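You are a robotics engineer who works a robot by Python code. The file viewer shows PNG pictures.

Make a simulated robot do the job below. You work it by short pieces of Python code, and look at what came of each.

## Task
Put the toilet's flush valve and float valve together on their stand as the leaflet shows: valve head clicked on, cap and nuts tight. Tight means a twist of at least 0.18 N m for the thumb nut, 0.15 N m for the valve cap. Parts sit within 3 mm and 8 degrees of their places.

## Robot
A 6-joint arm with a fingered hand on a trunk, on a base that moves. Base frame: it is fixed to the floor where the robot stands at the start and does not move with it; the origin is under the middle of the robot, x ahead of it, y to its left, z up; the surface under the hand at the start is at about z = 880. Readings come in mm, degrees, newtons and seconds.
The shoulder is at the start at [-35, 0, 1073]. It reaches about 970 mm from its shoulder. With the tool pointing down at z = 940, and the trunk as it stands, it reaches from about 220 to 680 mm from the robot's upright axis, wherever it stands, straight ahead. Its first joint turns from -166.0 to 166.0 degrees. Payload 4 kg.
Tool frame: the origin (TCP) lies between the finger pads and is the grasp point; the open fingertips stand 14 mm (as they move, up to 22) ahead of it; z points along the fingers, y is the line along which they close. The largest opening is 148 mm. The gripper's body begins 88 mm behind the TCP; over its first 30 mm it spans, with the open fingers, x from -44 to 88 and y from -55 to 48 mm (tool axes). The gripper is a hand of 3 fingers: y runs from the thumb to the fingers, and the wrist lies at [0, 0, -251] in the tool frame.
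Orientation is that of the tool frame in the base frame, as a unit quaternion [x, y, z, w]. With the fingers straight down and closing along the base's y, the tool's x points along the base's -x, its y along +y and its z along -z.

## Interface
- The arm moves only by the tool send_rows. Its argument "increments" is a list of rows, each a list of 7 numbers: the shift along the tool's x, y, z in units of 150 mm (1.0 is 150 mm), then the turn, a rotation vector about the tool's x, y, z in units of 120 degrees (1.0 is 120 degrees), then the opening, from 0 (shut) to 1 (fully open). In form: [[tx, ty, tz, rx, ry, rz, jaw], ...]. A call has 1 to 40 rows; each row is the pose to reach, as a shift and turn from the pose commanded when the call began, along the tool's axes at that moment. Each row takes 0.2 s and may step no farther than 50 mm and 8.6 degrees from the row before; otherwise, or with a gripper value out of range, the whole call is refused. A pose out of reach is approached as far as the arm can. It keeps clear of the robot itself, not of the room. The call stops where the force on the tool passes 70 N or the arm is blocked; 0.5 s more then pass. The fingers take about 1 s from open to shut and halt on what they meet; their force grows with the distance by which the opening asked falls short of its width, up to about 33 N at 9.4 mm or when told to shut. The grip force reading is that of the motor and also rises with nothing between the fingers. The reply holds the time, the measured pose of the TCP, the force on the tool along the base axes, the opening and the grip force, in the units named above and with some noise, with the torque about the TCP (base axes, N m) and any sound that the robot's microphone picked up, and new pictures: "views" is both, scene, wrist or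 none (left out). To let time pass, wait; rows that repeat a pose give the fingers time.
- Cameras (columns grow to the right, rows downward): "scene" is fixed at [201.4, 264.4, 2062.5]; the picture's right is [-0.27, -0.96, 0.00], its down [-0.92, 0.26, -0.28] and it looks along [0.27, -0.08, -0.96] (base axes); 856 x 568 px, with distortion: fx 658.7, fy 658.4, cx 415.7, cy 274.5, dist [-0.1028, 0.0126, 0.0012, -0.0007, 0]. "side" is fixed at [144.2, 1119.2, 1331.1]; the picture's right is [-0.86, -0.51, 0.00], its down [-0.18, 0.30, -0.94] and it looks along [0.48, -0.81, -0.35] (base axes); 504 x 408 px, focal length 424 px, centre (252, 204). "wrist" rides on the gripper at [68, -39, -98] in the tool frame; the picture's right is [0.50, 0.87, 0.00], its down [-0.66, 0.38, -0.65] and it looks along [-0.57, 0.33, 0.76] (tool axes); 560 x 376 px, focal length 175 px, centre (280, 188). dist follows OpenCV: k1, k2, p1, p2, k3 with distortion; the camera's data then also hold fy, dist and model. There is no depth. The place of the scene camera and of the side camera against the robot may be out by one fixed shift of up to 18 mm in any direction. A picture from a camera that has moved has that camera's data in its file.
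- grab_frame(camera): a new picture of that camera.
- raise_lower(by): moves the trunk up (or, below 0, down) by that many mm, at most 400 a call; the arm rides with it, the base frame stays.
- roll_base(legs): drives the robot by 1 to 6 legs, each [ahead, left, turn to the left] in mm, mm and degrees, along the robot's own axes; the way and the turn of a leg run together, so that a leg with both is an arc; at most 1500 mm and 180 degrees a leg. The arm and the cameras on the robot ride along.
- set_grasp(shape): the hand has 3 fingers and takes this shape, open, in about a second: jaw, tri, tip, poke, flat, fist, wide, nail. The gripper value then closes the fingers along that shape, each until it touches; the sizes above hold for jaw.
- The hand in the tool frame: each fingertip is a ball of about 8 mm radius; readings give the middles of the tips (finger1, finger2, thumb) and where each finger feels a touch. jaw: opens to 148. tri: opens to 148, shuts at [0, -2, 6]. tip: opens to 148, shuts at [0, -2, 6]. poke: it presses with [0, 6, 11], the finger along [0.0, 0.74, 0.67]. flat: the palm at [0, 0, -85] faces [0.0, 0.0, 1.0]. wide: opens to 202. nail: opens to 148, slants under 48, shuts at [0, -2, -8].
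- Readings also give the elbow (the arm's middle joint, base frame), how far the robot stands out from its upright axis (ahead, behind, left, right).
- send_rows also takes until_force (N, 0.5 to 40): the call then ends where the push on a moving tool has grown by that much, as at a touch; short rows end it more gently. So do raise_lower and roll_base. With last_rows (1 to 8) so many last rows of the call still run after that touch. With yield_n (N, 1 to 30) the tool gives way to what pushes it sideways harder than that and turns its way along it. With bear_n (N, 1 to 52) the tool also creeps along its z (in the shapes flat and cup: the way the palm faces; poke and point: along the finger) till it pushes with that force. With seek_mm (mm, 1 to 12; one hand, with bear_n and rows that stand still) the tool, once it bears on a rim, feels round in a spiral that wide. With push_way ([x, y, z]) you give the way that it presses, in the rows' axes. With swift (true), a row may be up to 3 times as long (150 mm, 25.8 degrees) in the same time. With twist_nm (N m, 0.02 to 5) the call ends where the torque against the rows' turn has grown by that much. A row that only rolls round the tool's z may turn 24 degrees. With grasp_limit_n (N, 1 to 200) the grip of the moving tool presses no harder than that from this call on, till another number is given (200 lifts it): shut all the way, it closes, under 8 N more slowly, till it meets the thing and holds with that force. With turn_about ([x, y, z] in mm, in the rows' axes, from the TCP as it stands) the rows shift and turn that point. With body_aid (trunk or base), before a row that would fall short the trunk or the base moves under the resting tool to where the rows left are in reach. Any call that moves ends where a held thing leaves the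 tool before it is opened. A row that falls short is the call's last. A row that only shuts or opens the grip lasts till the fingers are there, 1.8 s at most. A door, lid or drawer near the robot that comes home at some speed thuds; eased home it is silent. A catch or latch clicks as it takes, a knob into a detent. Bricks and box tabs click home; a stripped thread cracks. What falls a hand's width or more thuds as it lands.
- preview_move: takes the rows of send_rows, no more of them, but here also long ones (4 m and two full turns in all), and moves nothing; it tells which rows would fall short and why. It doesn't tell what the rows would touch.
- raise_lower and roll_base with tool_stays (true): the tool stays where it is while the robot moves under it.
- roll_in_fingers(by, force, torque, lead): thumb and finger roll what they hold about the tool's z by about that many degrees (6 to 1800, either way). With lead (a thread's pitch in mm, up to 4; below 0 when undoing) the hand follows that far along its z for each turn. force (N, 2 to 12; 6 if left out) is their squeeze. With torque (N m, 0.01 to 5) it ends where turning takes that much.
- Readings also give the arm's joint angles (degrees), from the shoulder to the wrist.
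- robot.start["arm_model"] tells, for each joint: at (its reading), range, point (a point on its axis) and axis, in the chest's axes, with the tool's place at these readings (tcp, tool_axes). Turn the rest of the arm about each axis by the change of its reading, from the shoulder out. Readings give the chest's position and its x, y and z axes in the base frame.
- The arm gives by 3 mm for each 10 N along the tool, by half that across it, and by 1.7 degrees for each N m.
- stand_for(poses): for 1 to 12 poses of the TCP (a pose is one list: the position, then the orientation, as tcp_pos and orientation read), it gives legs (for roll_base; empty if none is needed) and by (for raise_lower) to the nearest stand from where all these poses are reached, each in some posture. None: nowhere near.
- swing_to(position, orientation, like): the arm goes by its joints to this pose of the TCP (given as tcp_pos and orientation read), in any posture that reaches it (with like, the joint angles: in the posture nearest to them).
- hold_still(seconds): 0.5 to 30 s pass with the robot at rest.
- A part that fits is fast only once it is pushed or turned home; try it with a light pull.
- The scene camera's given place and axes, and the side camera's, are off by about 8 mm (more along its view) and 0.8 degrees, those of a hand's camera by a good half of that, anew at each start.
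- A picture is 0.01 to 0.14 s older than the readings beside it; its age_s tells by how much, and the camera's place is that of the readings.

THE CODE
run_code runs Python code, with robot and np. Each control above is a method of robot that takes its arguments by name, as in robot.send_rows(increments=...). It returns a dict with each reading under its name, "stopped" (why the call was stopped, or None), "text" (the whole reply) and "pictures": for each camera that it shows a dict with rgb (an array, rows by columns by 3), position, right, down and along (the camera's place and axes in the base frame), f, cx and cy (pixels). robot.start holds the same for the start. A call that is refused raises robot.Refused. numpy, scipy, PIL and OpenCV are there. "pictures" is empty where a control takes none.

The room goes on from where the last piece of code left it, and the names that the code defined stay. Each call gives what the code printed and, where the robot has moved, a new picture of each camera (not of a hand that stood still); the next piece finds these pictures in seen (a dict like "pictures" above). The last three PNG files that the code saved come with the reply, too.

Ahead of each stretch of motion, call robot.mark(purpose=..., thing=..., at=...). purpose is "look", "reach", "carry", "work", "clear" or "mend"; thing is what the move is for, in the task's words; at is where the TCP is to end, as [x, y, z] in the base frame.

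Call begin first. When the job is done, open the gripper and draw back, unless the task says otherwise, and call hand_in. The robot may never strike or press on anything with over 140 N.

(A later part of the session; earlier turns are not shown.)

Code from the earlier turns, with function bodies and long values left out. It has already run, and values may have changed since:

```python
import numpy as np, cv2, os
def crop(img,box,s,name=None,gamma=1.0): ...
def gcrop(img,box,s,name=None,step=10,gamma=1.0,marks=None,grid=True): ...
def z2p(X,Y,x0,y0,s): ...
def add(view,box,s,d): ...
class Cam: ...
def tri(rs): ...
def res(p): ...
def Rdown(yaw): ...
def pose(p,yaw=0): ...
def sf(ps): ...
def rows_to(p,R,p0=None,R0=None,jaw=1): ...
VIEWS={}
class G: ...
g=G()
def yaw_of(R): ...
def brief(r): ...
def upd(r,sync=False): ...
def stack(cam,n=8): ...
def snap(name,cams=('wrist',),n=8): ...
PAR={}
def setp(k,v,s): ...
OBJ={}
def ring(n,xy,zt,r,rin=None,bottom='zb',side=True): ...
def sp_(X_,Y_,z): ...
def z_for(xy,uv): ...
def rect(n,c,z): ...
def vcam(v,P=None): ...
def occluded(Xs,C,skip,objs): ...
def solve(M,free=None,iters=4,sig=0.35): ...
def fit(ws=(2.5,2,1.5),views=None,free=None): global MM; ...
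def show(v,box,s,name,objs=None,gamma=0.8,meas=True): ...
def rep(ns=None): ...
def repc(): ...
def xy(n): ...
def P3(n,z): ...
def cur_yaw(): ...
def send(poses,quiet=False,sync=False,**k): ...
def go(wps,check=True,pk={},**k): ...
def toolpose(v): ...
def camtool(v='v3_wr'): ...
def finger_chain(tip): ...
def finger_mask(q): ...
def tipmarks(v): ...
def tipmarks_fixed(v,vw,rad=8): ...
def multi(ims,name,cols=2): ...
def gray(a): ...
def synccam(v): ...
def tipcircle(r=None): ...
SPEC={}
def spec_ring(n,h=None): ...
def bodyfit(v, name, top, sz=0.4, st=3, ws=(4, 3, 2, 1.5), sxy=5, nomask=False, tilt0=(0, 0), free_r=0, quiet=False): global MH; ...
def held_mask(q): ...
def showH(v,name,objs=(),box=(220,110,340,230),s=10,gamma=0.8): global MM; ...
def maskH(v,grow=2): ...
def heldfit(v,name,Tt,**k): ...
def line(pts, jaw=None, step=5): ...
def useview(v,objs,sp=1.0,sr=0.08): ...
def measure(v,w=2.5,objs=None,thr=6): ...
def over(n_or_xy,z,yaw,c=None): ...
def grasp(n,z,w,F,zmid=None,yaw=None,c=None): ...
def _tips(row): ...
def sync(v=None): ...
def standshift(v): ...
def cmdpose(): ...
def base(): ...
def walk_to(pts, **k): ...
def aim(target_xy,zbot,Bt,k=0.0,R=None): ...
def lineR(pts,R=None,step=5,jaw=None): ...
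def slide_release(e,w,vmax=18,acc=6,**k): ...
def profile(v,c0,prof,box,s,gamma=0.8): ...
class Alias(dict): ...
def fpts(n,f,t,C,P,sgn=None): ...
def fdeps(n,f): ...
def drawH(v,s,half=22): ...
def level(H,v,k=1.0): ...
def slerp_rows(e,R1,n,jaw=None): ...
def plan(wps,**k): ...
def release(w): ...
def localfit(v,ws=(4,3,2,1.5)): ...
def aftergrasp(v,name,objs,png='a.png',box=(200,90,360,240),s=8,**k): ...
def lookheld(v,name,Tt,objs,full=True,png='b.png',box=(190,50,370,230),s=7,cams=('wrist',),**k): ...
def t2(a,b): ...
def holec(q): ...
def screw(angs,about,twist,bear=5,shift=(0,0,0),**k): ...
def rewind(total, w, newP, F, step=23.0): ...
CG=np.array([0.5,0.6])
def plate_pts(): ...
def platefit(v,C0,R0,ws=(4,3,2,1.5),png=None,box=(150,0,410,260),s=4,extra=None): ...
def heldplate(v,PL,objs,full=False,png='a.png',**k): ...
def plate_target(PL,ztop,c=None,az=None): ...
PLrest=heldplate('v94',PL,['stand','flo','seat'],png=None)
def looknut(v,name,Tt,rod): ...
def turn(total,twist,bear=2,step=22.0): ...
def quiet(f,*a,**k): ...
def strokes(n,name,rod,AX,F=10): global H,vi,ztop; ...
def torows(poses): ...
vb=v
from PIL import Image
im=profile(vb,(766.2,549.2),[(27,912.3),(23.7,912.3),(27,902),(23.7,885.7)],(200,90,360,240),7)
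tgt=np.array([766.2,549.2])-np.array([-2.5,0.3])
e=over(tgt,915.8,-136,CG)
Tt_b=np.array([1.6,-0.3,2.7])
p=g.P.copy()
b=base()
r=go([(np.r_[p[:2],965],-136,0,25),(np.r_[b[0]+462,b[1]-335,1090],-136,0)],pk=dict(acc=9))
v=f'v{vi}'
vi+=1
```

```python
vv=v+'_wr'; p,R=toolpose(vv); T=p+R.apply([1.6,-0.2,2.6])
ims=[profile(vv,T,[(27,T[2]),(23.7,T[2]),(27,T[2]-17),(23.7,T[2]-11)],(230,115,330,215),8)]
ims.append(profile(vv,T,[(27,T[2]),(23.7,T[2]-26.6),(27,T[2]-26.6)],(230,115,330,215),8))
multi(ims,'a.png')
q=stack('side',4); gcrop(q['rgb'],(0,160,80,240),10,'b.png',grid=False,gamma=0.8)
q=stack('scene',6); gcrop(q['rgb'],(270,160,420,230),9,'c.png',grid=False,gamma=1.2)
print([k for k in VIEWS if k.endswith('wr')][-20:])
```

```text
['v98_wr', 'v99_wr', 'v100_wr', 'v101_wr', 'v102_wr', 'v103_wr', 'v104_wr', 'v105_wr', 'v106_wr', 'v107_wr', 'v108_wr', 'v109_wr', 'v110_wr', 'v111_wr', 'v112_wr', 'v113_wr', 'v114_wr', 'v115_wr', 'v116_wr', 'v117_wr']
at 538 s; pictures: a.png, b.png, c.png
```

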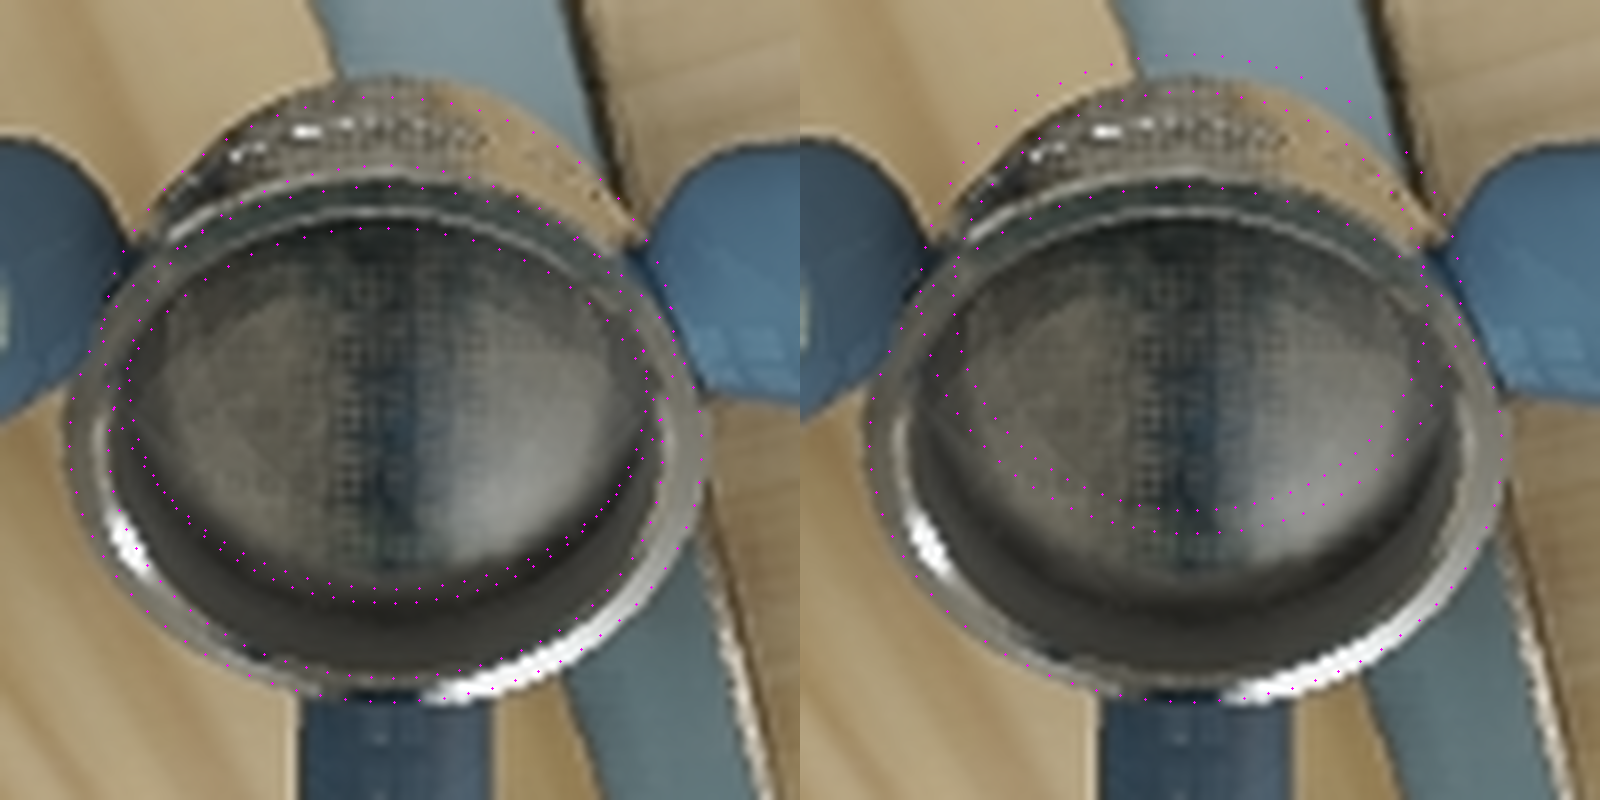

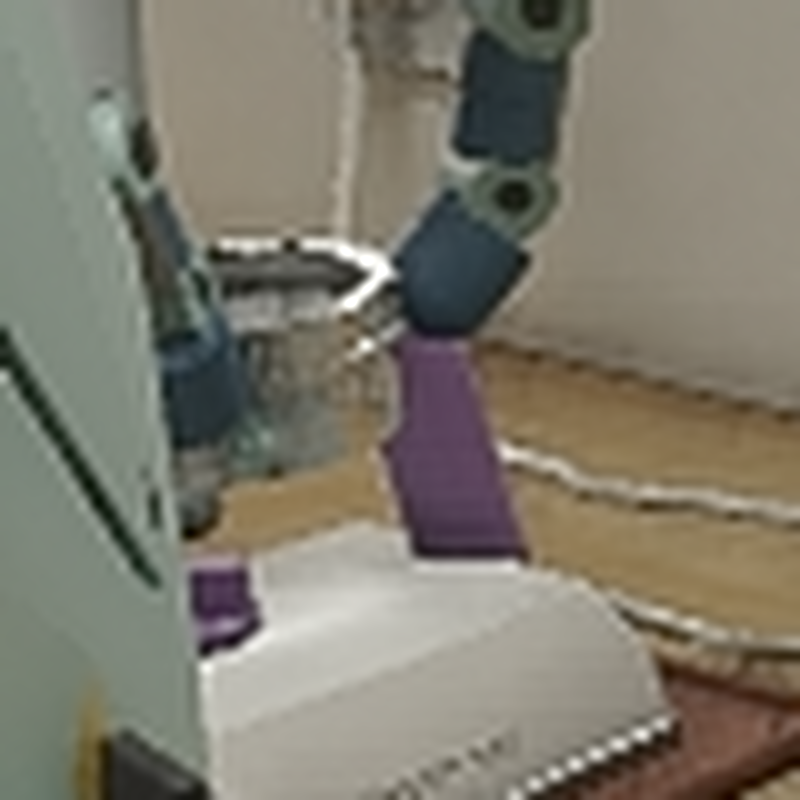

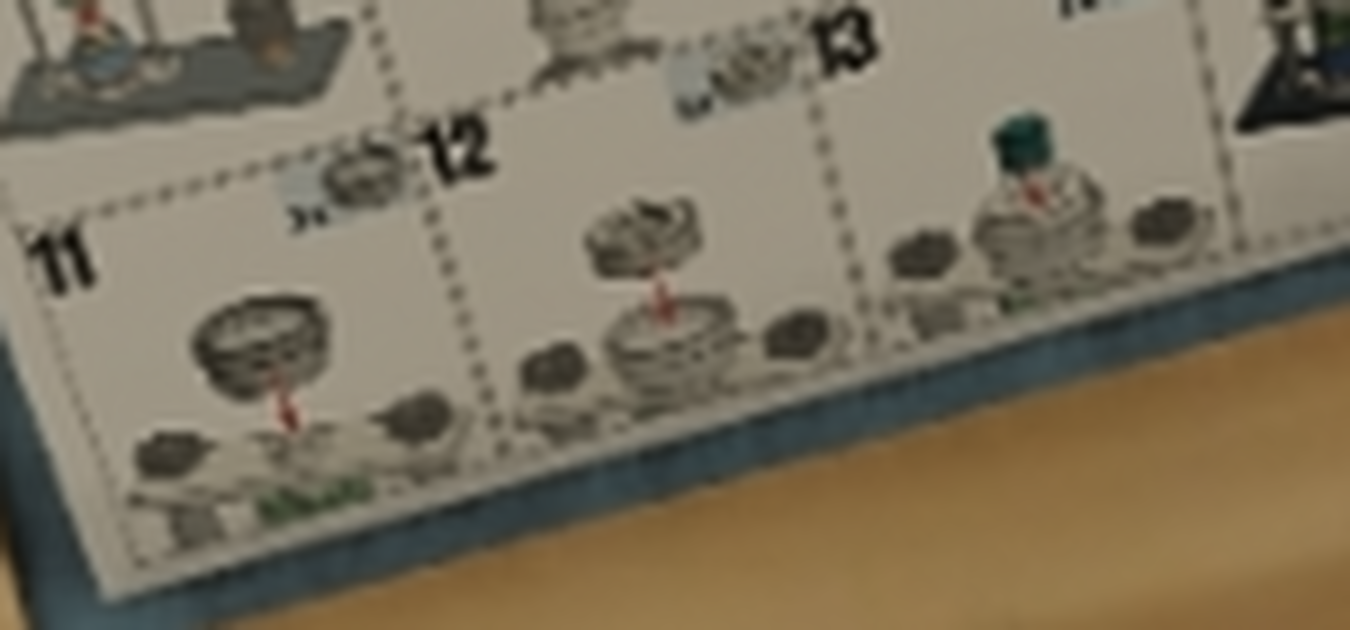

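```python
def circum(t):
    t=np.array(t)[:,:2]; A=2*(t[1:]-t[0]); b=(t[1:]**2).sum(1)-(t[0]**2).sum(); c=np.linalg.solve(A,b); return c,np.linalg.norm(t[0]-c)
print(list(VIEWS['v117_wr']['r'].keys()))
for k,q in VIEWS.items():
    if k.endswith('wr') and q['r'].get('touch') and sum(t is not None for t in q['r']['touch'])==3:
        c,r_=circum(q['r']['fingertips']); print(k,np.round(c,1),round(r_,1),round(q['r']['opening'],1) if 'opening' in q['r'] else '', np.round(q['r']['tcp_pos']))
print({k:SPEC[k] for k in SPEC})
```

```text
['stopped', 'text', 'time', 'tcp_pos', 'orientation', 'ft_force', 'wrist_torque', 'width', 'gripper_force', 'shape', 'fingertips', 'touch', 'joint angles', 'elbow', "joints allow a turn about the tool's z of", 'trunk travel left (down, up)', 'robot x, y, heading', 'stands out', 'chest position', 'chest axes', 'stops so far']
v4_wr [-1.1 -2.7] 21.2  [546. 464. 905.]
v5_wr [-2.3 -1.5] 20.6  [ 542. -289. 1077.]
v6_wr [-1.5 -1.5] 20.5  [ 544. -286. 1019.]
v9_wr [ 0.2 -0.9] 33.4  [398. 312. 903.]
v10_wr [ 0.3 -0.8] 33.5  [ 503. -130. 1048.]
v11_wr [ 0.1 -1.1] 33.8  [ 505. -124.  971.]
v12_wr [ 0.3 -0.6] 33.8  [ 503. -128.  928.]
v15_wr [-0.8  1.9] 33.3  [619. 646. 925.]
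v16_wr [0.1 1.9] 33.3  [ 540. -301. 1102.]
v17_wr [0.3 1.7] 33.1  [ 542. -288. 1034.]
v20_wr [0.1 1.3] 17.2  [433. 110. 976.]
v21_wr [-0.3  2.2] 17.2  [ 500. -131. 1083.]
v22_wr [0.1 2. ] 17.0  [ 501. -131. 1005.]
v24_wr [0.2 2.1] 22.3  [607. 446. 926.]
v25_wr [1.2 4.6] 20.1  [ 543. -292. 1087.]
v26_wr [1.2 4.6] 20.1  [ 541. -293. 1058.]
v27_wr [1.2 4.6] 20.1  [ 539. -291. 1042.]
v28_wr [1.4 4.4] 20.4  [ 541. -292. 1034.]
v29_wr [1.3 3.9] 20.4  [ 541. -292. 1035.]
v32_wr [-0.9  1.5] 31.4  [581. 293. 911.]
v33_wr [0.9 0.1] 31.5  [ 500. -130. 1075.]
v38_wr [-2.7  0.6] 17.9  [819. 454. 903.]
v39_wr [-2.3 -0.1] 17.9  [ 816.  545. 1086.]
v40_wr [-2.   0.8] 17.8  [ 325. -423. 1086.]
v41_wr [-1.3  0.9] 17.9  [ 540. -288. 1076.]
v42_wr [-1.3  0.9] 17.9  [ 541. -290. 1055.]
v43_wr [-1.3  0.9] 17.9  [ 542. -286. 1052.]
v46_wr [-0.7  0.7] 23.1  [592. 120. 905.]
v47_wr [-0.2  0.4] 22.8  [ 498. -131. 1057.]
v48_wr [-0.2  0.4] 22.8  [ 501. -129. 1021.]
v54_wr [-1.  -1.1] 18.4  [517. 651. 886.]
v55_wr [-0.6 -1.3] 18.1  [516. 651. 950.]
v56_wr [-0.4 -1.3] 18.1  [ 543. -289. 1047.]
v57_wr [-0.4 -1.3] 18.1  [ 545. -287. 1036.]
v60_wr [ 0.4 -2.1] 28.9  [527. 142. 907.]
v61_wr [-0.4 -2.2] 28.3  [ 505. -127. 1056.]
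v64_wr [-0.3  1.1] 26.7  [798. 700. 903.]
v65_wr [-0.7  1.2] 26.4  [ 523. -278. 1083.]
v66_wr [-0.7  1.2] 26.4  [ 544. -289. 1059.]
v67_wr [-0.   0.8] 26.0  [ 543. -290. 1044.]
v68_wr [0.7 1.2] 26.4  [ 542. -287. 1042.]
v69_wr [0.2 0.9] 26.1  [ 544. -289. 1043.]
v70_wr [-1.1 -0.5] 27.1  [ 542. -288. 1040.]
v71_wr [0.1 0.3] 25.9  [ 542. -287. 1038.]
v72_wr [0.1 0.3] 25.9  [ 542. -290. 1037.]
v73_wr [-0.2  0.1] 26.4  [ 543. -288. 1037.]
v74_wr [-0.7 -0.2] 26.1  [ 544. -288. 1036.]
v77_wr [-1.2  0.8] 15.6  [635. 128. 944.]
v78_wr [-0.6  1.3] 14.9  [ 515. -181. 1094.]
v79_wr [-0.2  1.6] 15.2  [ 516. -181. 1084.]
v80_wr [-0.2  1.6] 15.2  [ 516. -182. 1063.]
v84_wr [0.2 0.2] 14.7  [631. 215. 944.]
v85_wr [0.2 0.7] 14.5  [ 490.  -75. 1089.]
v89_wr [ 0.4 -5.7] 32.6  [513. 282. 909.]
v90_wr [ 0.4 -5.7] 32.6  [513. 282. 909.]
v91_wr [ 0.2 -6.8] 32.8  [512. 283. 933.]
v92_wr [ 0.2 -6.8] 32.8  [ 512. -126. 1046.]
v93_wr [ 0.9 -7.1] 32.5  [ 512. -126. 1009.]
v96_wr [-0.8  2. ] 18.3  [371. 148. 908.]
v97_wr [-1.2  1.8] 18.1  [ 516. -183. 1053.]
v98_wr [-0.7  1.2] 18.8  [ 516. -184. 1033.]
v99_wr [-0.7  1.2] 18.8  [ 517. -183. 1033.]
v100_wr [-1.4 -0.6] 19.2  [ 516. -184. 1030.]
v101_wr [-0.2 -0.8] 18.8  [ 515. -181. 1028.]
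v102_wr [-1.  -0.1] 18.7  [ 514. -182. 1027.]
v103_wr [0.1 0.3] 19.0  [ 516. -182. 1026.]
v104_wr [ 1.9 -0.5] 17.6  [ 514. -182. 1026.]
v106_wr [-0.7  0.6] 18.8  [382. 246. 908.]
v107_wr [-0.9  1.3] 18.3  [ 489.  -78. 1053.]
v108_wr [-0.9  1.2] 18.3  [ 489.  -77. 1033.]
v109_wr [-0.4  1.7] 18.7  [ 491.  -77. 1031.]
v110_wr [ 0.5 -0.5] 18.6  [ 489.  -75. 1030.]
v111_wr [-1.1 -0.4] 18.8  [ 489.  -76. 1028.]
v112_wr [-0.8  1. ] 19.3  [ 490.  -74. 1028.]
v113_wr [-0.  -0.7] 18.0  [ 490.  -76. 1025.]
v114_wr [-0.  -0.7] 18.0  [ 490.  -76. 1026.]
v116_wr [ 0.1 -1. ] 32.8  [769. 548. 914.]
v117_wr [-0.1 -0.6] 32.3  [ 858.  714. 1091.]
{'orange': {'F': [('circ', 0, np.float64(15.817595863981829), 'all'), ('circ', np.float64(23.01404217854804), np.float64(15.817595863981829), 'near'), ('sil', np.float64(23.01404217854804), 0, np.float64(15.817595863981829)), ('circ', 0, np.float64(9.623050278492519), 'all')], 'h': np.float64(23.01404217854804)}, 'red': {'F': [('circ', 0, 28.7, 'far'), ('circ', 3.3, 28.7, 'near')], 'h': 3.3}, 'bfloat': {'F': [('circ', 0, np.float64(28.65270139753725), 'all'), ('circ', np.float64(43.91723931388265), np.float64(28.65270139753725), 'near'), ('sil', np.float64(43.91723931388265), 0, np.float64(28.65270139753725)), ('circ', 0, np.float64(9.716092940105057), 'all')], 'h': np.float64(43.91723931388265)}, 'tube': {'F': [('circ', 0, 11.8, 'all'), ('circ', 0, 6.4, 'all'), ('sil', np.float64(95.67378998327888), 0, 11.8), ('circ', np.float64(97.67378998327888), 22.5, 'far'), ('circ', np.float64(102.67378998327888), 22.5, 'near')], 'h': np.float64(103.67378998327888)}, 'head': {'F': [('circ', 1.2, 17.6, 'all'), ('circ', 1.2, 13.2, 'all'), ('circ', 14, 13.2, 'far'), ('circ', 13.5, 17.6, 'near'), ('circ', np.float64(38.86210399033075), 14.7, 'near')], 'h': np.float64(38.86210399033075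)}, 'blue': {'F': [('circ', 0, np.float64(26.490012556398252), 'all'), ('circ', np.float64(29.098937237423115), np.float64(26.490012556398252), 'near'), ('sil', np.float64(29.098937237423115), 0, np.float64(26.490012556398252)), ('circ', 0, np.float64(12.6785211000228), 'all')], 'h': np.float64(29.098937237423115)}, 'purple': {'F': [('circ', 0, 12.2, 'all'), ('circ', np.float64(8.17887932087308), 12.2, 'near'), ('circ', 0, 5.5, 'all')], 'h': np.float64(8.17887932087308)}, 'yellow': {'F': [('circ', 0, np.float64(17.802865833397604), 'all'), ('circ', np.float64(12.856962098211966), np.float64(17.802865833397604), 'near'), ('sil', np.float64(12.856962098211966), 0, np.float64(17.802865833397604)), ('circ', 0, np.float64(12.720098867012064), 'all')], 'h': np.float64(12.856962098211966)}, 'dia': {'F': [('circ', 0, 12.3, 'all'), ('circ', 5.2, 12.3, 'near'), ('circ', 0, 3.8, 'all')], 'h': 5.2}, 'green': {'F': [('circ', 0, np.float64(23.54401173061426), 'all'), ('circ', np.float64(20.855792085288044), np.float64(23.54401173061426), 'near'), ('sil', np.float64(20.855792085288044), 0, np.float64(23.54401173061426)), ('circ', 0, np.float64(12.774584930794967), 'all')], 'h': np.float64(20.855792085288044)}, 'cap': {'F': [('circ', 0, np.float64(21.61378780815774), 'all'), ('circ', np.float64(15.877581268209155), np.float64(21.61378780815774), 'near'), ('sil', np.float64(15.877581268209155), 0, np.float64(21.61378780815774))], 'h': np.float64(15.877581268209155)}, 'slB': {'F': [('circ', 0, np.float64(9.720412817866135), 'all'), ('circ', np.float64(89.06376158332), np.float64(9.720412817866135), 'near'), ('sil', np.float64(89.06376158332), 0, np.float64(9.720412817866135)), ('circ', 0, np.float64(4.17936550359888), 'all')], 'h': np.float64(89.06376158332)}, 'slA': {'F': [('circ', 0, np.float64(9.787967222625227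), 'all'), ('circ', np.float64(88.92990282938547), np.float64(9.787967222625227), 'near'), ('sil', np.float64(88.92990282938547), 0, np.float64(9.787967222625227)), ('circ', 0, np.float64(4.3940320919003915), 'all')], 'h': np.float64(88.92990282938547)}, 'nutA': {'F': [('circ', 0, np.float64(13.418542323242463), 'all'), ('circ', 10.6, np.float64(13.418542323242463), 'near'), ('sil', 10.6, 0, np.float64(13.418542323242463)), ('circ', 0, np.float64(4.396435422037184), 'all')], 'h': 10.6}, 'nutB': {'F': [('circ', 0, np.float64(13.457270074147141), 'all'), ('circ', 10.6, np.float64(13.457270074147141), 'near'), ('sil', 10.6, 0, np.float64(13.457270074147141)), ('circ', 0, np.float64(4.382352709270926), 'all')], 'h': 10.6}, 'bezel': {'F': [('circ', 0, 27.0, 'all'), ('circ', 0, 23.7, 'all'), ('circ', 10, 27.0, 'near')], 'h': 26.6}}
at 538 s; pictures: none, as the robot has not moved
```

```python
zb=PAR['zb']
for vn,nm in [('v4_wr','orange'),('v15_wr','bfloat'),('v32_wr','blue'),('v46_wr','yellow'),('v60_wr','green'),('v64_wr','cap'),('v96_wr','nutA'),('v106_wr','nutB'),('v38_wr','purple')]:
    q=VIEWS[vn]; c,r_=circum(q['r']['fingertips']); p,R=toolpose(vn)
    top=p+R.apply([c[0],c[1],0]); top[2]=zb+SPEC[nm]['h']
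    if nm.startswith('nut'): top[2]=PAR.get(nm+'.z',top[2]); 
    try:
        H=bodyfit(vn,nm,top,sz=0.1,st=0.2,quiet=True)
        print(nm,'fit',np.round(H['Tt'],1),'tips',np.round(c,1),'diff',np.round(H['Tt'][:2]-c,1),'r',round(SPEC[nm]['F'][0][2],1),'rt-r',round(r_-SPEC[nm]['F'][0][2],1))
    except Exception as ex: print(nm,ex)
ims=[]
for vn in ['v63_wr','v115_wr','v116_wr']:
  for r0,z0 in [(27.0,912.3),(27.5,910.7)]:
    SPEC['bz']=dict(F=[('circ',0,r0,'all'),('circ',0,r0-3.4,'all')],h=25)
    H=bodyfit(vn,'bz',np.array([766.2,549.2,z0]),sz=0.05,st=0.2,ws=(2,1.5,1.5),nomask=True)
```

```text
orange fit [-0.1 -1.1 -2.9] tips [-1.1 -2.7] diff [1.  1.6] r 15.8 rt-r 5.3
bfloat fit [ 0.5  1.6 -5.6] tips [-0.8  1.9] diff [ 1.3 -0.4] r 28.7 rt-r 4.7
blue fit [ 1.4  2.3 -3.8] tips [-0.9  1.5] diff [2.3 0.8] r 26.5 rt-r 4.9
yellow fit [1.3 1.6 6.3] tips [-0.7  0.7] diff [2.  0.9] r 17.8 rt-r 5.3
green fit [ 0.6 -1.5  0.5] tips [ 0.4 -2.1] diff [0.2 0.6] r 23.5 rt-r 5.3
cap fit [0.8 1.4 1.5] tips [-0.3  1.1] diff [1.1 0.3] r 21.6 rt-r 5.1
nutA fit [-0.4  2.2  6.6] tips [-0.8  2. ] diff [0.4 0.2] r 13.4 rt-r 4.9
nutB fit [-0.4  1.9  5.3] tips [-0.7  0.6] diff [0.3 1.3] r 13.5 rt-r 5.3
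purple fit [-0.4  1.9  9.9] tips [-2.7  0.6] diff [2.2 1.3] r 12.2 rt-r 5.7
bz (47, np.float64(0.35983797322548483)) top [766.36 548.82 912.3 ] bottom [766.36 548.8  887.3 ] tilt [0. 0.] sd [np.float64(0.12), np.float64(0.22), np.float64(0.05), np.float64(0.19), np.float64(0.18)] tool T,B [-102.24 -114.44   38.67] [-102.3  -114.53   63.67] {}
bz (45, np.float64(0.5365718164869678)) top [766.7  549.06 910.7 ] bottom [766.71 549.07 885.7 ] tilt [-0. -0.] sd [np.float64(0.14), np.float64(0.24), np.float64(0.05), np.float64(0.19), np.float64(0.19)] tool T,B [-102.24 -114.03   40.27] [-102.3  -114.09   65.27] {}
bz (114, np.float64(0.2937502536217397)) top [766.66 548.9  912.31] bottom [766.66 548.83 887.31] tilt [0.  0.2] sd [np.float64(0.1), np.float64(0.1), np.float64(0.05), np.float64(0.19), np.float64(0.18)] tool T,B [-1.42  2.48 46.44] [-1.38  2.56 71.44] {}
bz (118, np.float64(0.3667755133605859)) top [766.45 548.07 910.7 ] bottom [766.45 548.05 885.7 ] tilt [0.  0.1] sd [np.float64(0.11), np.float64(0.09), np.float64(0.05), np.float64(0.19), np.float64(0.18)] tool T,B [-2.14  2.94 48.05] [-2.07  2.98 73.05] {}
bz (97, np.float64(0.3826566563906591)) top [766.78 549.91 912.3 ] bottom [766.78 549.93 887.3 ] tilt [ 0. -0.] sd [np.float64(0.07), np.float64(0.08), np.float64(0.05), np.float64(0.19), np.float64(0.19)] tool T,B [ 2.18 -0.93  3.02] [ 2.26 -0.94 28.02] {}
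bz (94, np.float64(0.29781911746686446)) top [766.41 548.67 910.7 ] bottom [766.42 548.68 885.7 ] tilt [-0. -0.] sd [np.float64(0.07), np.float64(0.08), np.float64(0.05), np.float64(0.19), np.float64(0.19)] tool T,B [ 1.06 -0.3   4.62] [ 1.13 -0.29 29.62] {}
at 538 s; pictures: none, as the robot has not moved
```

```python
SPEC['bezel']=dict(F=[('circ',0,27.4,'all'),('circ',0,24.0,'all')],h=25.3)
Tt_b=np.array([1.3,-0.3,4.3])
r=walk_to([(70,1035),(8,950),(36,222)])
print(g.P)
```

```text
t=547.6 p=[476.1, -109.2, 1088.7] ypr=[-136.57, 0.0, -0.0] F=[0.3, -1.7, -0.6] T=[-0.02, 0.0, -0.03] w=50.6 gf=11.5 stop=None
   tips [[27.7, 16.0, 5.2], [-26.8, 15.0, 5.6], [0.3, -34.2, 5.7]] j [33.9, 31.1, 0.0, 74.7, 3.8, 69.3, 8.6] {'touch': [[23.8, 13.6, 6.4], [-23.0, 11.9, 5.0], [0.5, -29.0, 6.1]], 'stops so far': 1}
base [ 11.3 232.1  -2.9] [-295.0, 21.0]
[ 476.23567879 -109.12073637 1089.73012687]
at 548 s; pictures: scene, wrist, side
```

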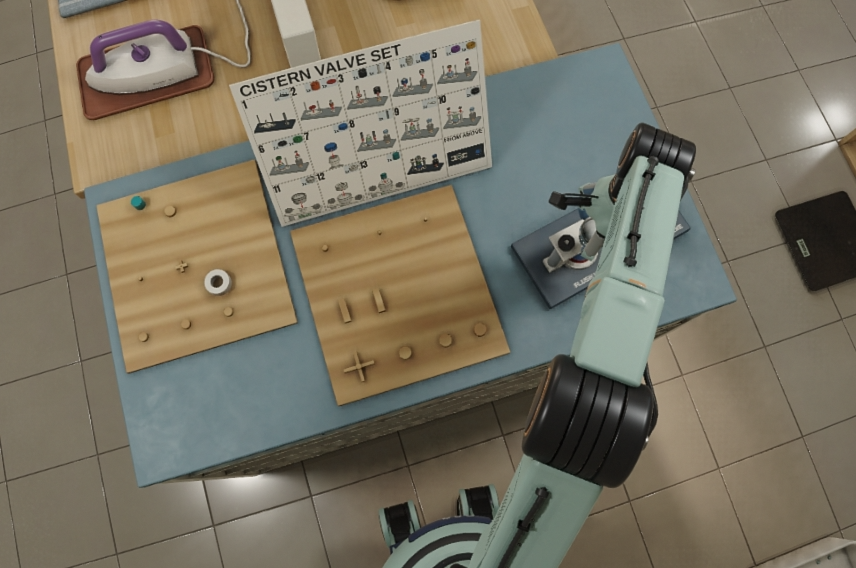

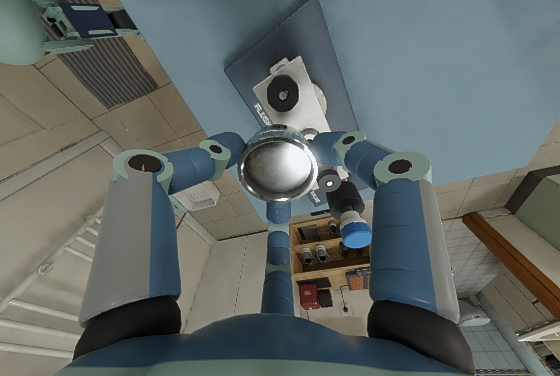

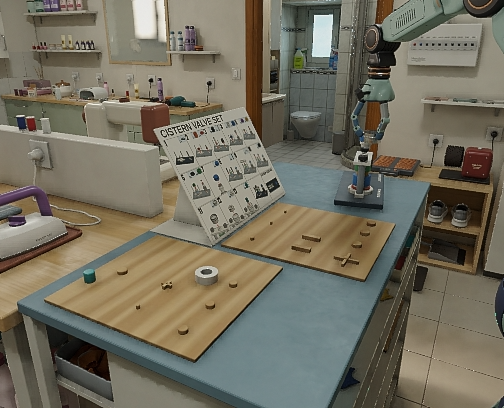

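```python
print({k:round(float(v),2) for k,v in PAR.items() if k.split('.')[0] in('rodL','rodR','nutA','nutB','flo','stand','tb')})
print(OBJ['tb'],OBJ['nutA'],OBJ['flo'],OBJ['rodL'],sep='\n')
print(PLrest)
v=f'v{vi}'; vi+=1; snap(v,('wrist','side','scene')); vb=v+'_wr'
gcrop(VIEWS[vb]['rgb'],(220,40,390,260),5,'a.png',grid=False,gamma=0.9)
```

```text
{'nutA.x': 382.39, 'nutA.y': 246.58, 'nutA.z': 901.58, 'nutA.r': 13.42, 'nutA.ri': 4.4, 'nutB.x': 370.48, 'nutB.y': 149.55, 'nutB.z': 901.62, 'nutB.r': 13.46, 'nutB.ri': 4.38, 'rodR.x': 514.85, 'rodR.y': -181.59, 'rodR.z': 1022.48, 'rodR.r': 3.92, 'rodL.x': 487.89, 'rodL.y': -74.95, 'rodL.z': 1024.23, 'rodL.r': 3.87, 'stand.x': 515.98, 'stand.y': -186.74, 'stand.a': 14.15, 'stand.u': 69.8, 'stand.v': 160.12, 'flo.x': 542.63, 'flo.y': -289.1, 'flo.z': 978.36, 'flo.r': 28.83, 'flo.zl': 934.23, 'tb.x': 500.83, 'tb.y': -128.48, 'tb.z': 1017.59, 'tb.r': 11.94, 'tb.ri': 6.56, 'tb.zf': 920.0}
{'F': [('circ', 'tb.z', 'tb.r', 'all'), ('circ', 'tb.z', 'tb.ri', 'all'), ('sil', 'tb.zf', 'tb.z', 'tb.r')], 'solid': [('tb.zf', 'tb.z', 'tb.r')]}
{'F': [('circ', 'nutA.z', 'nutA.r', 'all'), ('circ', 'nutA.z', 'nutA.ri', 'all')], 'solid': [('nutA.z', 'nutA.z', 'nutA.r')]}
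{'F': [('circ', 'flo.z', 'flo.r', 'all'), ('circ', 'flo.zl', 'flo.r', 'near')], 'solid': [('flo.zl', 'flo.z', 'flo.r')]}
{'F': [('circ', 'rodL.z', 'rodL.r', 'all'), ('circ', 'zseat', 'rodL.r', 'near'), ('sil', 'zseat', 'rodL.z', 'rodL.r')], 'solid': [('zseat', 'rodL.z', 'rodL.r')]}
{'C': array([ 500.64453016, -128.84546512, 1007.45038151]), 'R': Rotation.from_matrix(array([[ 0.96969747, -0.24430117, -0.00193533],
                            [ 0.24430647,  0.96969253,  0.00327887],
                            [ 0.00107564, -0.00365233,  0.99999275]])), 'Ct': array([ 1.11160665, -8.97053307,  3.76837616]), 'Rt': Rotation.from_matrix(array([[ 0.00481627,  0.99990657,  0.01279243],
                            [ 0.99931815, -0.00434434, -0.03666564],
                            [-0.03660664,  0.0129603 , -0.99924571]])), 'az': np.float64(104.14063535222056), 'hL': array([ 487.15910534,  -75.31843763, 1007.24877312]), 'hR': array([ 514.12995498, -182.37249261, 1007.6519899 ])}
at 548 s; pictures: a.png
```

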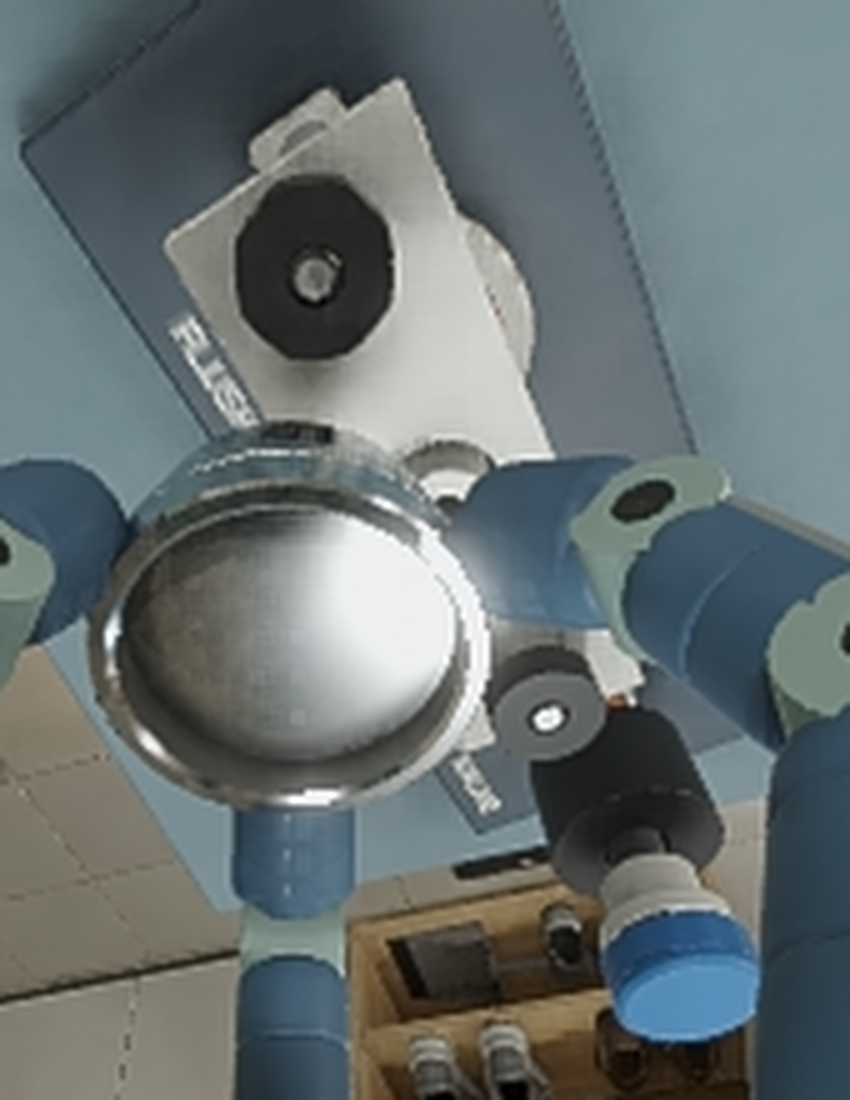

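```python
ring('nL',xy('rodL'),1022.5,13.3,bottom=None); ring('nR',xy('rodR'),1022.5,13.3,bottom=None)
OBJ['tbt']=dict(F=[('circ','tbt.z','tbt.r','all'),('circ','tbt.z','tbt.ri','all')],solid=[])
for k,s in (('x',3),('y',3),('z',0.5),('r',0.2),('ri',0.3)): setp('tbt.'+k,PAR['tb.'+k],s)
useview(vb,['stand','flo','nL','nR'],sp=4,sr=0.5)
p,R=toolpose(vb); print(p)
H=heldfit(vb,'bezel',Tt_b,st=0.5)
c=vcam(vb); th=np.linspace(0,6.28,40); T=H['T']
pts=np.concatenate([c.proj(np.c_[T[0]+r*np.cos(th),T[1]+r*np.sin(th),np.full(40,z)]) for r,z in [(29,T[2]),(29,T[2]-22)]])
VIEWS[vb]['polys']=[cv2.convexHull(pts.astype(np.float32))[:,0]]; VIEWS[vb].pop('mask',None)
localfit(vb,(6,4,3,2,1.5)); sync(vb)
show(vb,(220,40,390,260),5,'a.png',objs=['stand','flo','nL','nR','tbt'])
show(vb,(285,115,335,160),20,'b.png',objs=['tbt'])
```

```text
[ 474.76561453 -108.56369878 1090.35121301]
bezel (99, np.float64(0.4499047131513599)) top [ 475.57 -107.21 1086.63] bottom [ 475.58 -107.2  1061.33] tilt [-0. -0.] sd [np.float64(0.13), np.float64(0.17), np.float64(0.25), np.float64(0.37), np.float64(0.35)] tool T,B [ 1.5  -0.42  3.73] [ 1.43 -0.34 29.03] {}
fit 6 (164, np.float64(0.3227762963800128)); fit 4 (161, np.float64(0.2808719878757528)); fit 3 (161, np.float64(0.24205202134345843)); fit 2 (152, np.float64(0.22883724350045487)); fit 1.5 (146, np.float64(0.22853787867016856)); 
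cmd [ 476.24 -109.12 1089.73] [-1.3664e+02  2.0000e-02  1.9000e-01] actual-cmd [-2.16 -0.09 -0.28] [-0.    0.11  0.14]
at 548 s; pictures: scene, wrist, side, a.png, b.png
```

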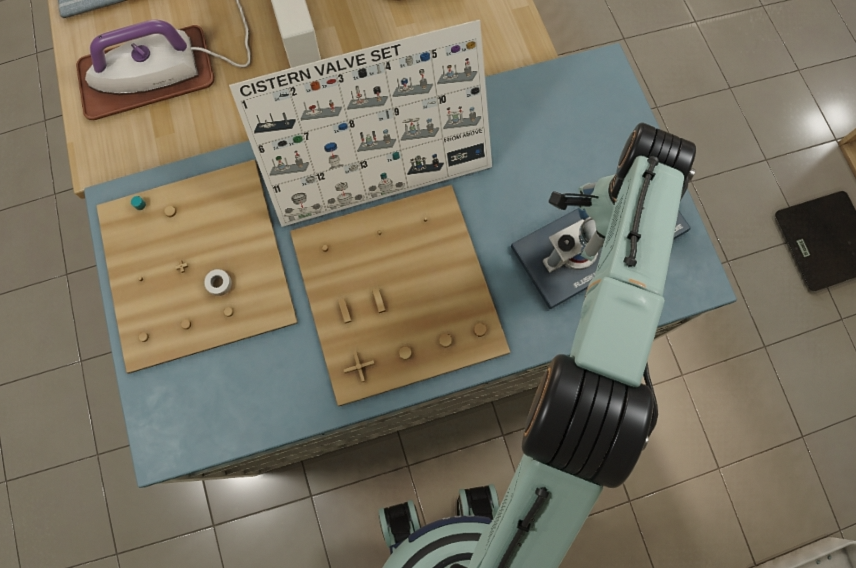

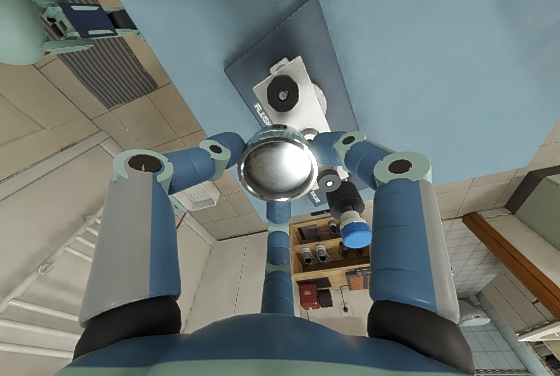

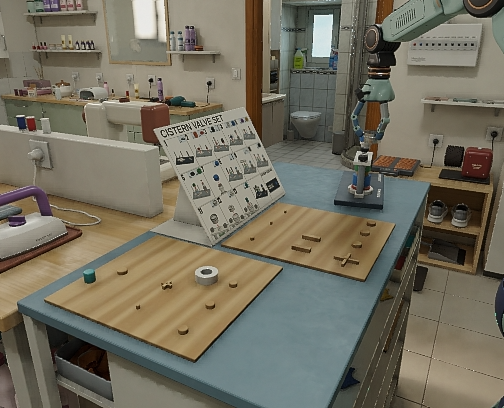

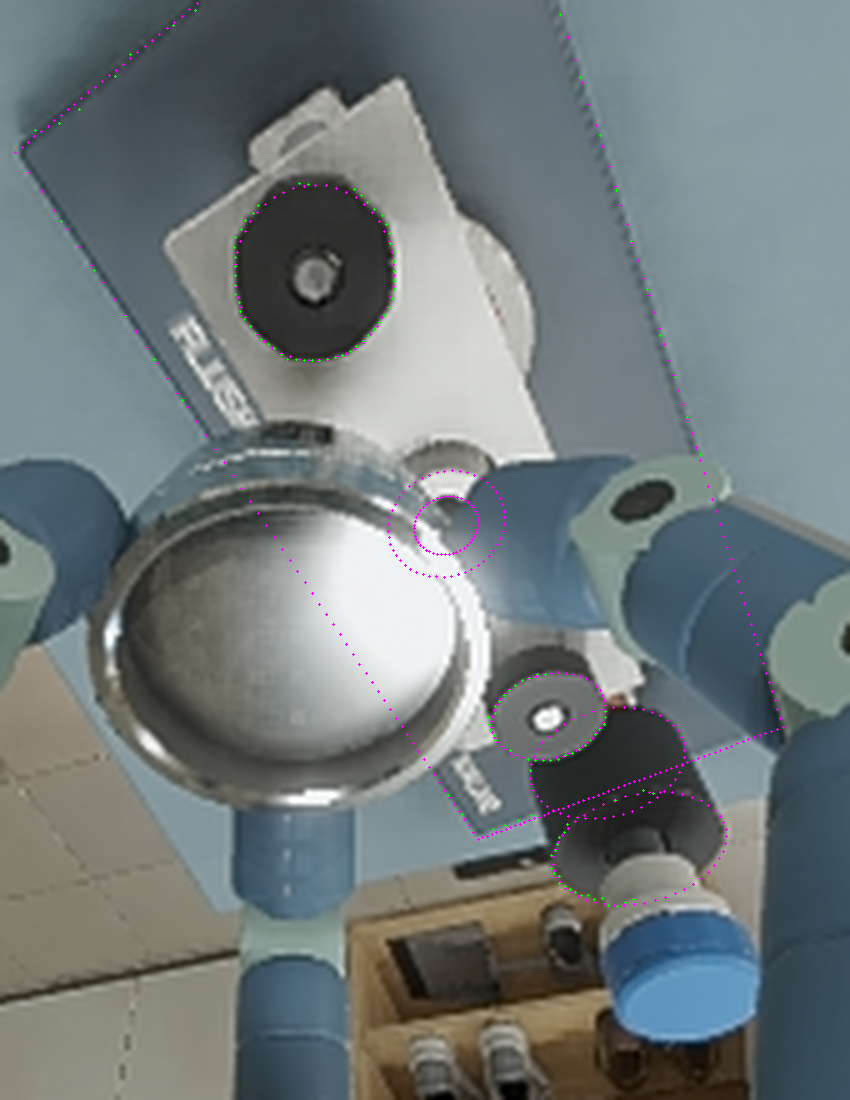

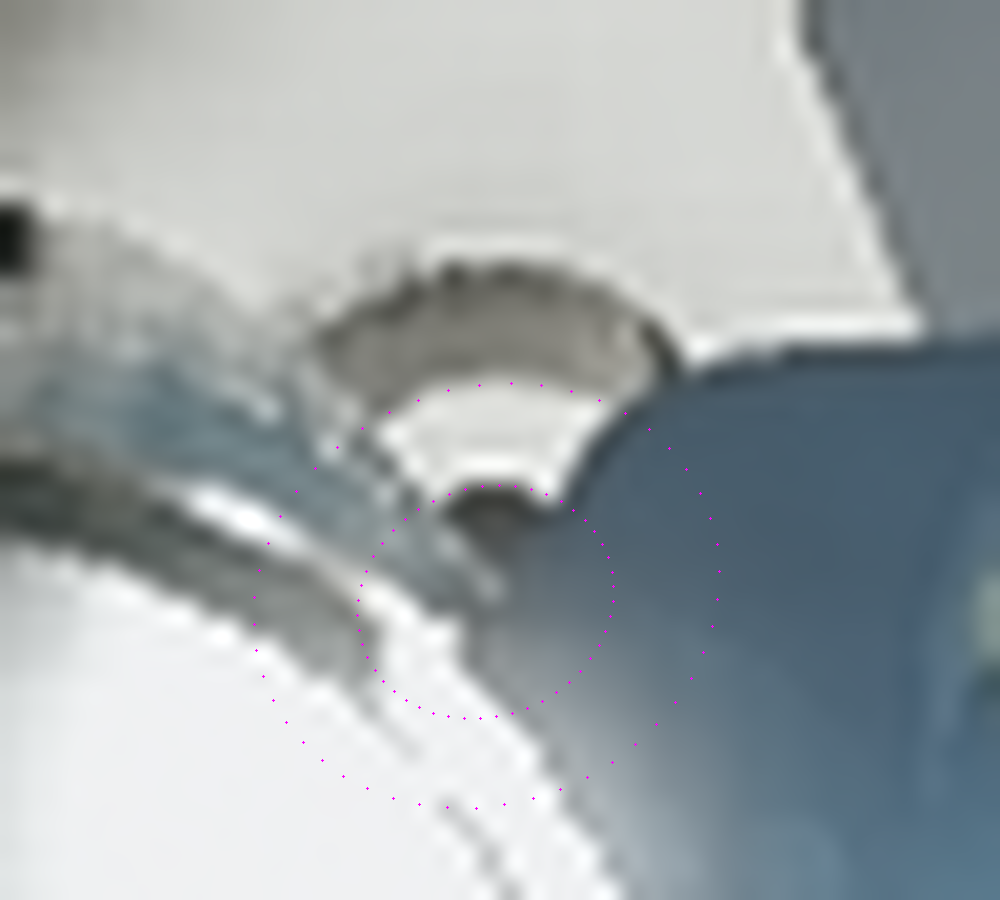

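```python
Bt_b=np.array([1.35,-0.3,29.3]); TB=np.array([500.8,-128.5])
e=aim(TB,1027,Bt_b,k=0.8,R=Rdown(-136)); print(e)
r=go([(np.r_[e[:2],1072],-136,0,20),(e,-136,0)],pk=dict(vmax=25,acc=7))
v=f'v{vi}'; vi+=1; snap(v,('wrist','side')); vb=v+'_wr'
def lookbez(vb,objs=['stand','flo','nL','nR']):
    useview(vb,objs)
    H=heldfit(vb,'bezel',Tt_b,st=0.5,quiet=True)
    c=vcam(vb); th=np.linspace(0,6.28,40); T=H['T']
    pts=np.concatenate([c.proj(np.c_[T[0]+r*np.cos(th),T[1]+r*np.sin(th),np.full(40,z)]) for r,z in [(29,T[2]),(29,T[2]-22)]])
    VIEWS[vb]['polys']=[cv2.convexHull(pts.astype(np.float32))[:,0]]; VIEWS[vb].pop('mask',None)
    localfit(vb,(4,3,2,1.5)); sync(vb)
    H=heldfit(vb,'bezel',Tt_b,st=0.5)
    showH(vb,'a.png',objs,box=(200,0,390,260),s=4)
    return H
H=lookbez(vb)
gcrop(VIEWS[v+'_si']['rgb'],(335,115,395,195),12,'b.png',grid=False,gamma=0.9)
```

```text
[ 501.76902284 -129.58452605 1056.3       ]
t=549.2 p=[502.8, -129.4, 1054.0] ypr=[-136.06, 0.09, 0.21] F=[0.8, 0.4, 0.1] T=[0.01, -0.04, -0.01] w=50.6 gf=12.1 stop=None
   tips [[27.7, 16.0, 5.2], [-26.8, 15.0, 5.6], [0.3, -34.2, 5.7]] j [33.8, 38.4, 0.0, 67.4, 3.8, 69.4, 8.2] {'touch': [[24.1, 13.0, 5.9], [-22.8, 13.1, 5.6], [-0.4, -29.0, 5.7]], "joints allow a turn about the tool's z of": [160.0, -180.0], 'stops so far': 1}
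fit 4 (182, np.float64(0.29673307939762555)); fit 3 (177, np.float64(0.2647689819710927)); fit 2 (174, np.float64(0.24380957354087587)); fit 1.5 (170, np.float64(0.22769705244446123)); 
cmd [ 501.66 -129.55 1056.2 ] [-1.36e+02  0.00e+00  1.00e-02] actual-cmd [-1.88 -0.77 -2.08] [-0.17  0.08  0.15]
bezel (99, np.float64(0.4077293429327693)) top [ 500.42 -129.04 1050.18] bottom [ 500.39 -129.07 1024.88] tilt [0.1 0.1] sd [np.float64(0.12), np.float64(0.16), np.float64(0.25), np.float64(0.37), np.float64(0.34)] tool T,B [ 1.34 -0.47  3.95] [ 1.27 -0.39 29.25] {}
at 549 s; pictures: scene, wrist, side, a.png, b.png
```

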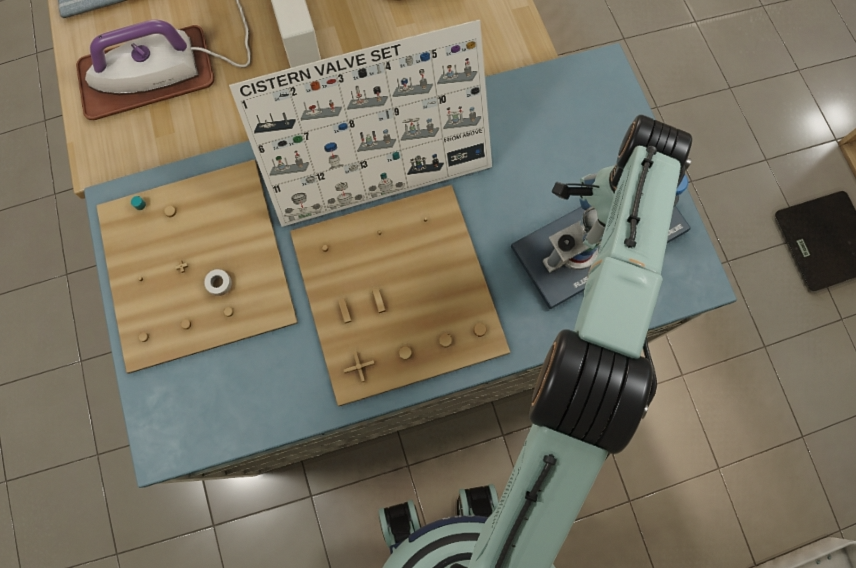

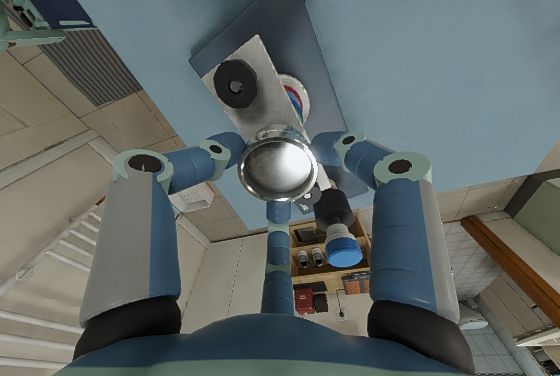

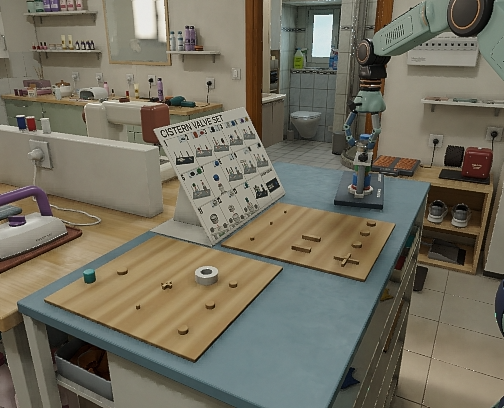

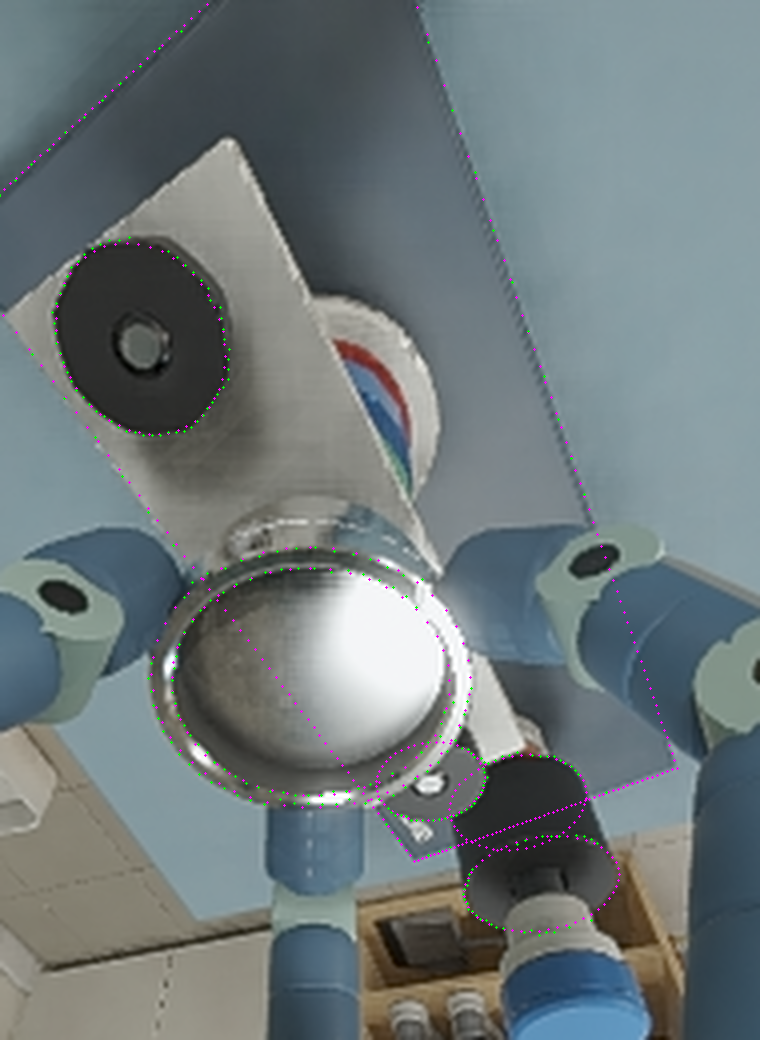

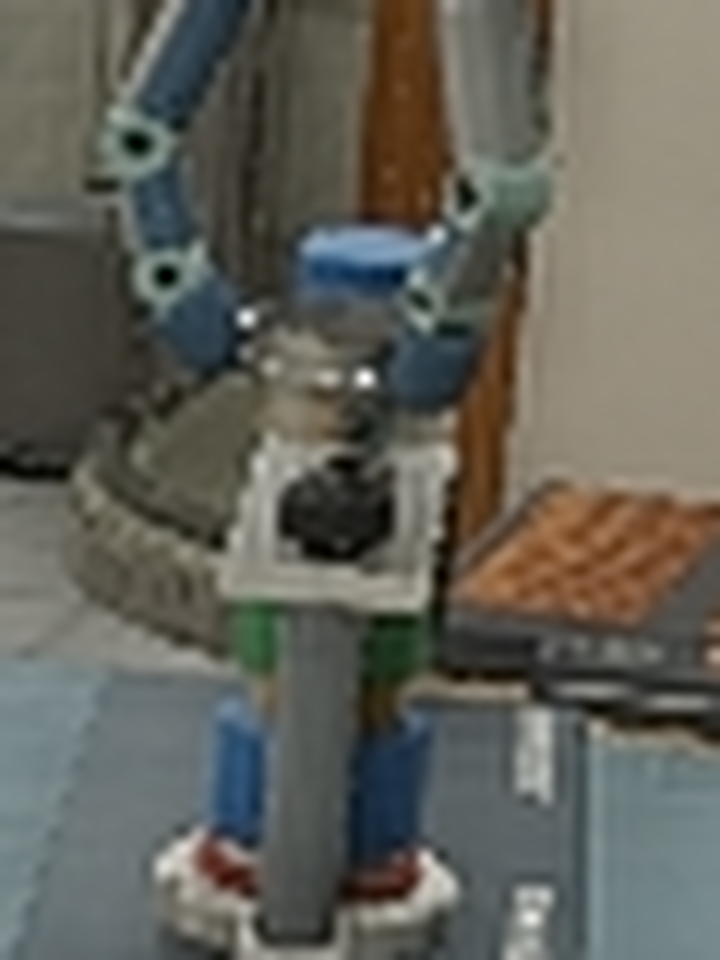

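```python
p=g.P.copy(); e=p+np.r_[0.4,0.55,-4]
r=send(lineR([e,e+[0,0,-17]],step=3),until_force=3.5)
v=f'v{vi}'; vi+=1; snap(v,('wrist','side')); vb=v+'_wr'
H=lookbez(vb)
```

```text
t=551.6 p=[501.2, -130.3, 1036.8] ypr=[-136.06, 0.09, 0.21] F=[0.3, 0.1, 2.6] T=[0.05, 0.0, 0.01] w=50.2 gf=12.0 stop=stopped in row 8: the force on the tool changed by as much as was asked; the commanded pose now lies on the row's line, as far along as the tool got
   tips [[27.7, 16.0, 5.2], [-26.8, 15.0, 5.6], [-0.1, -34.0, 4.6]] j [33.7, 39.2, 0.0, 69.2, 3.9, 66.8, 8.1] {'touch': [[23.6, 13.4, 5.5], [-23.0, 11.6, 6.2], [0.5, -28.2, 5.3]], "joints allow a turn about the tool's z of": [160.0, -180.0], 'stops so far': 1, 'stopped in row 8': "the force on the tool changed by as much as was asked; the commanded pose now lies on the row's line, as far along as the tool got"}
fit 4 (187, np.float64(0.29024523713528294)); fit 3 (185, np.float64(0.23384972894556894)); fit 2 (178, np.float64(0.21158593483231997)); fit 1.5 (173, np.float64(0.20259614533060655)); 
cmd [ 502.25 -128.96 1035.74] [-1.36e+02 -1.00e-02 -1.00e-02] actual-cmd [-3.36 -0.99  0.03] [-0.21  0.09  0.24]
bezel (96, np.float64(0.4374298846123756)) top [ 499.45 -128.99 1031.66] bottom [ 499.41 -128.95 1006.37] tilt [ 0.1 -0.1] sd [np.float64(0.11), np.float64(0.16), np.float64(0.24), np.float64(0.37), np.float64(0.34)] tool T,B [ 1.06 -0.29  4.1 ] [ 1.01 -0.25 29.4 ] {}
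at 552 s; pictures: scene, wrist, side, a.png
```

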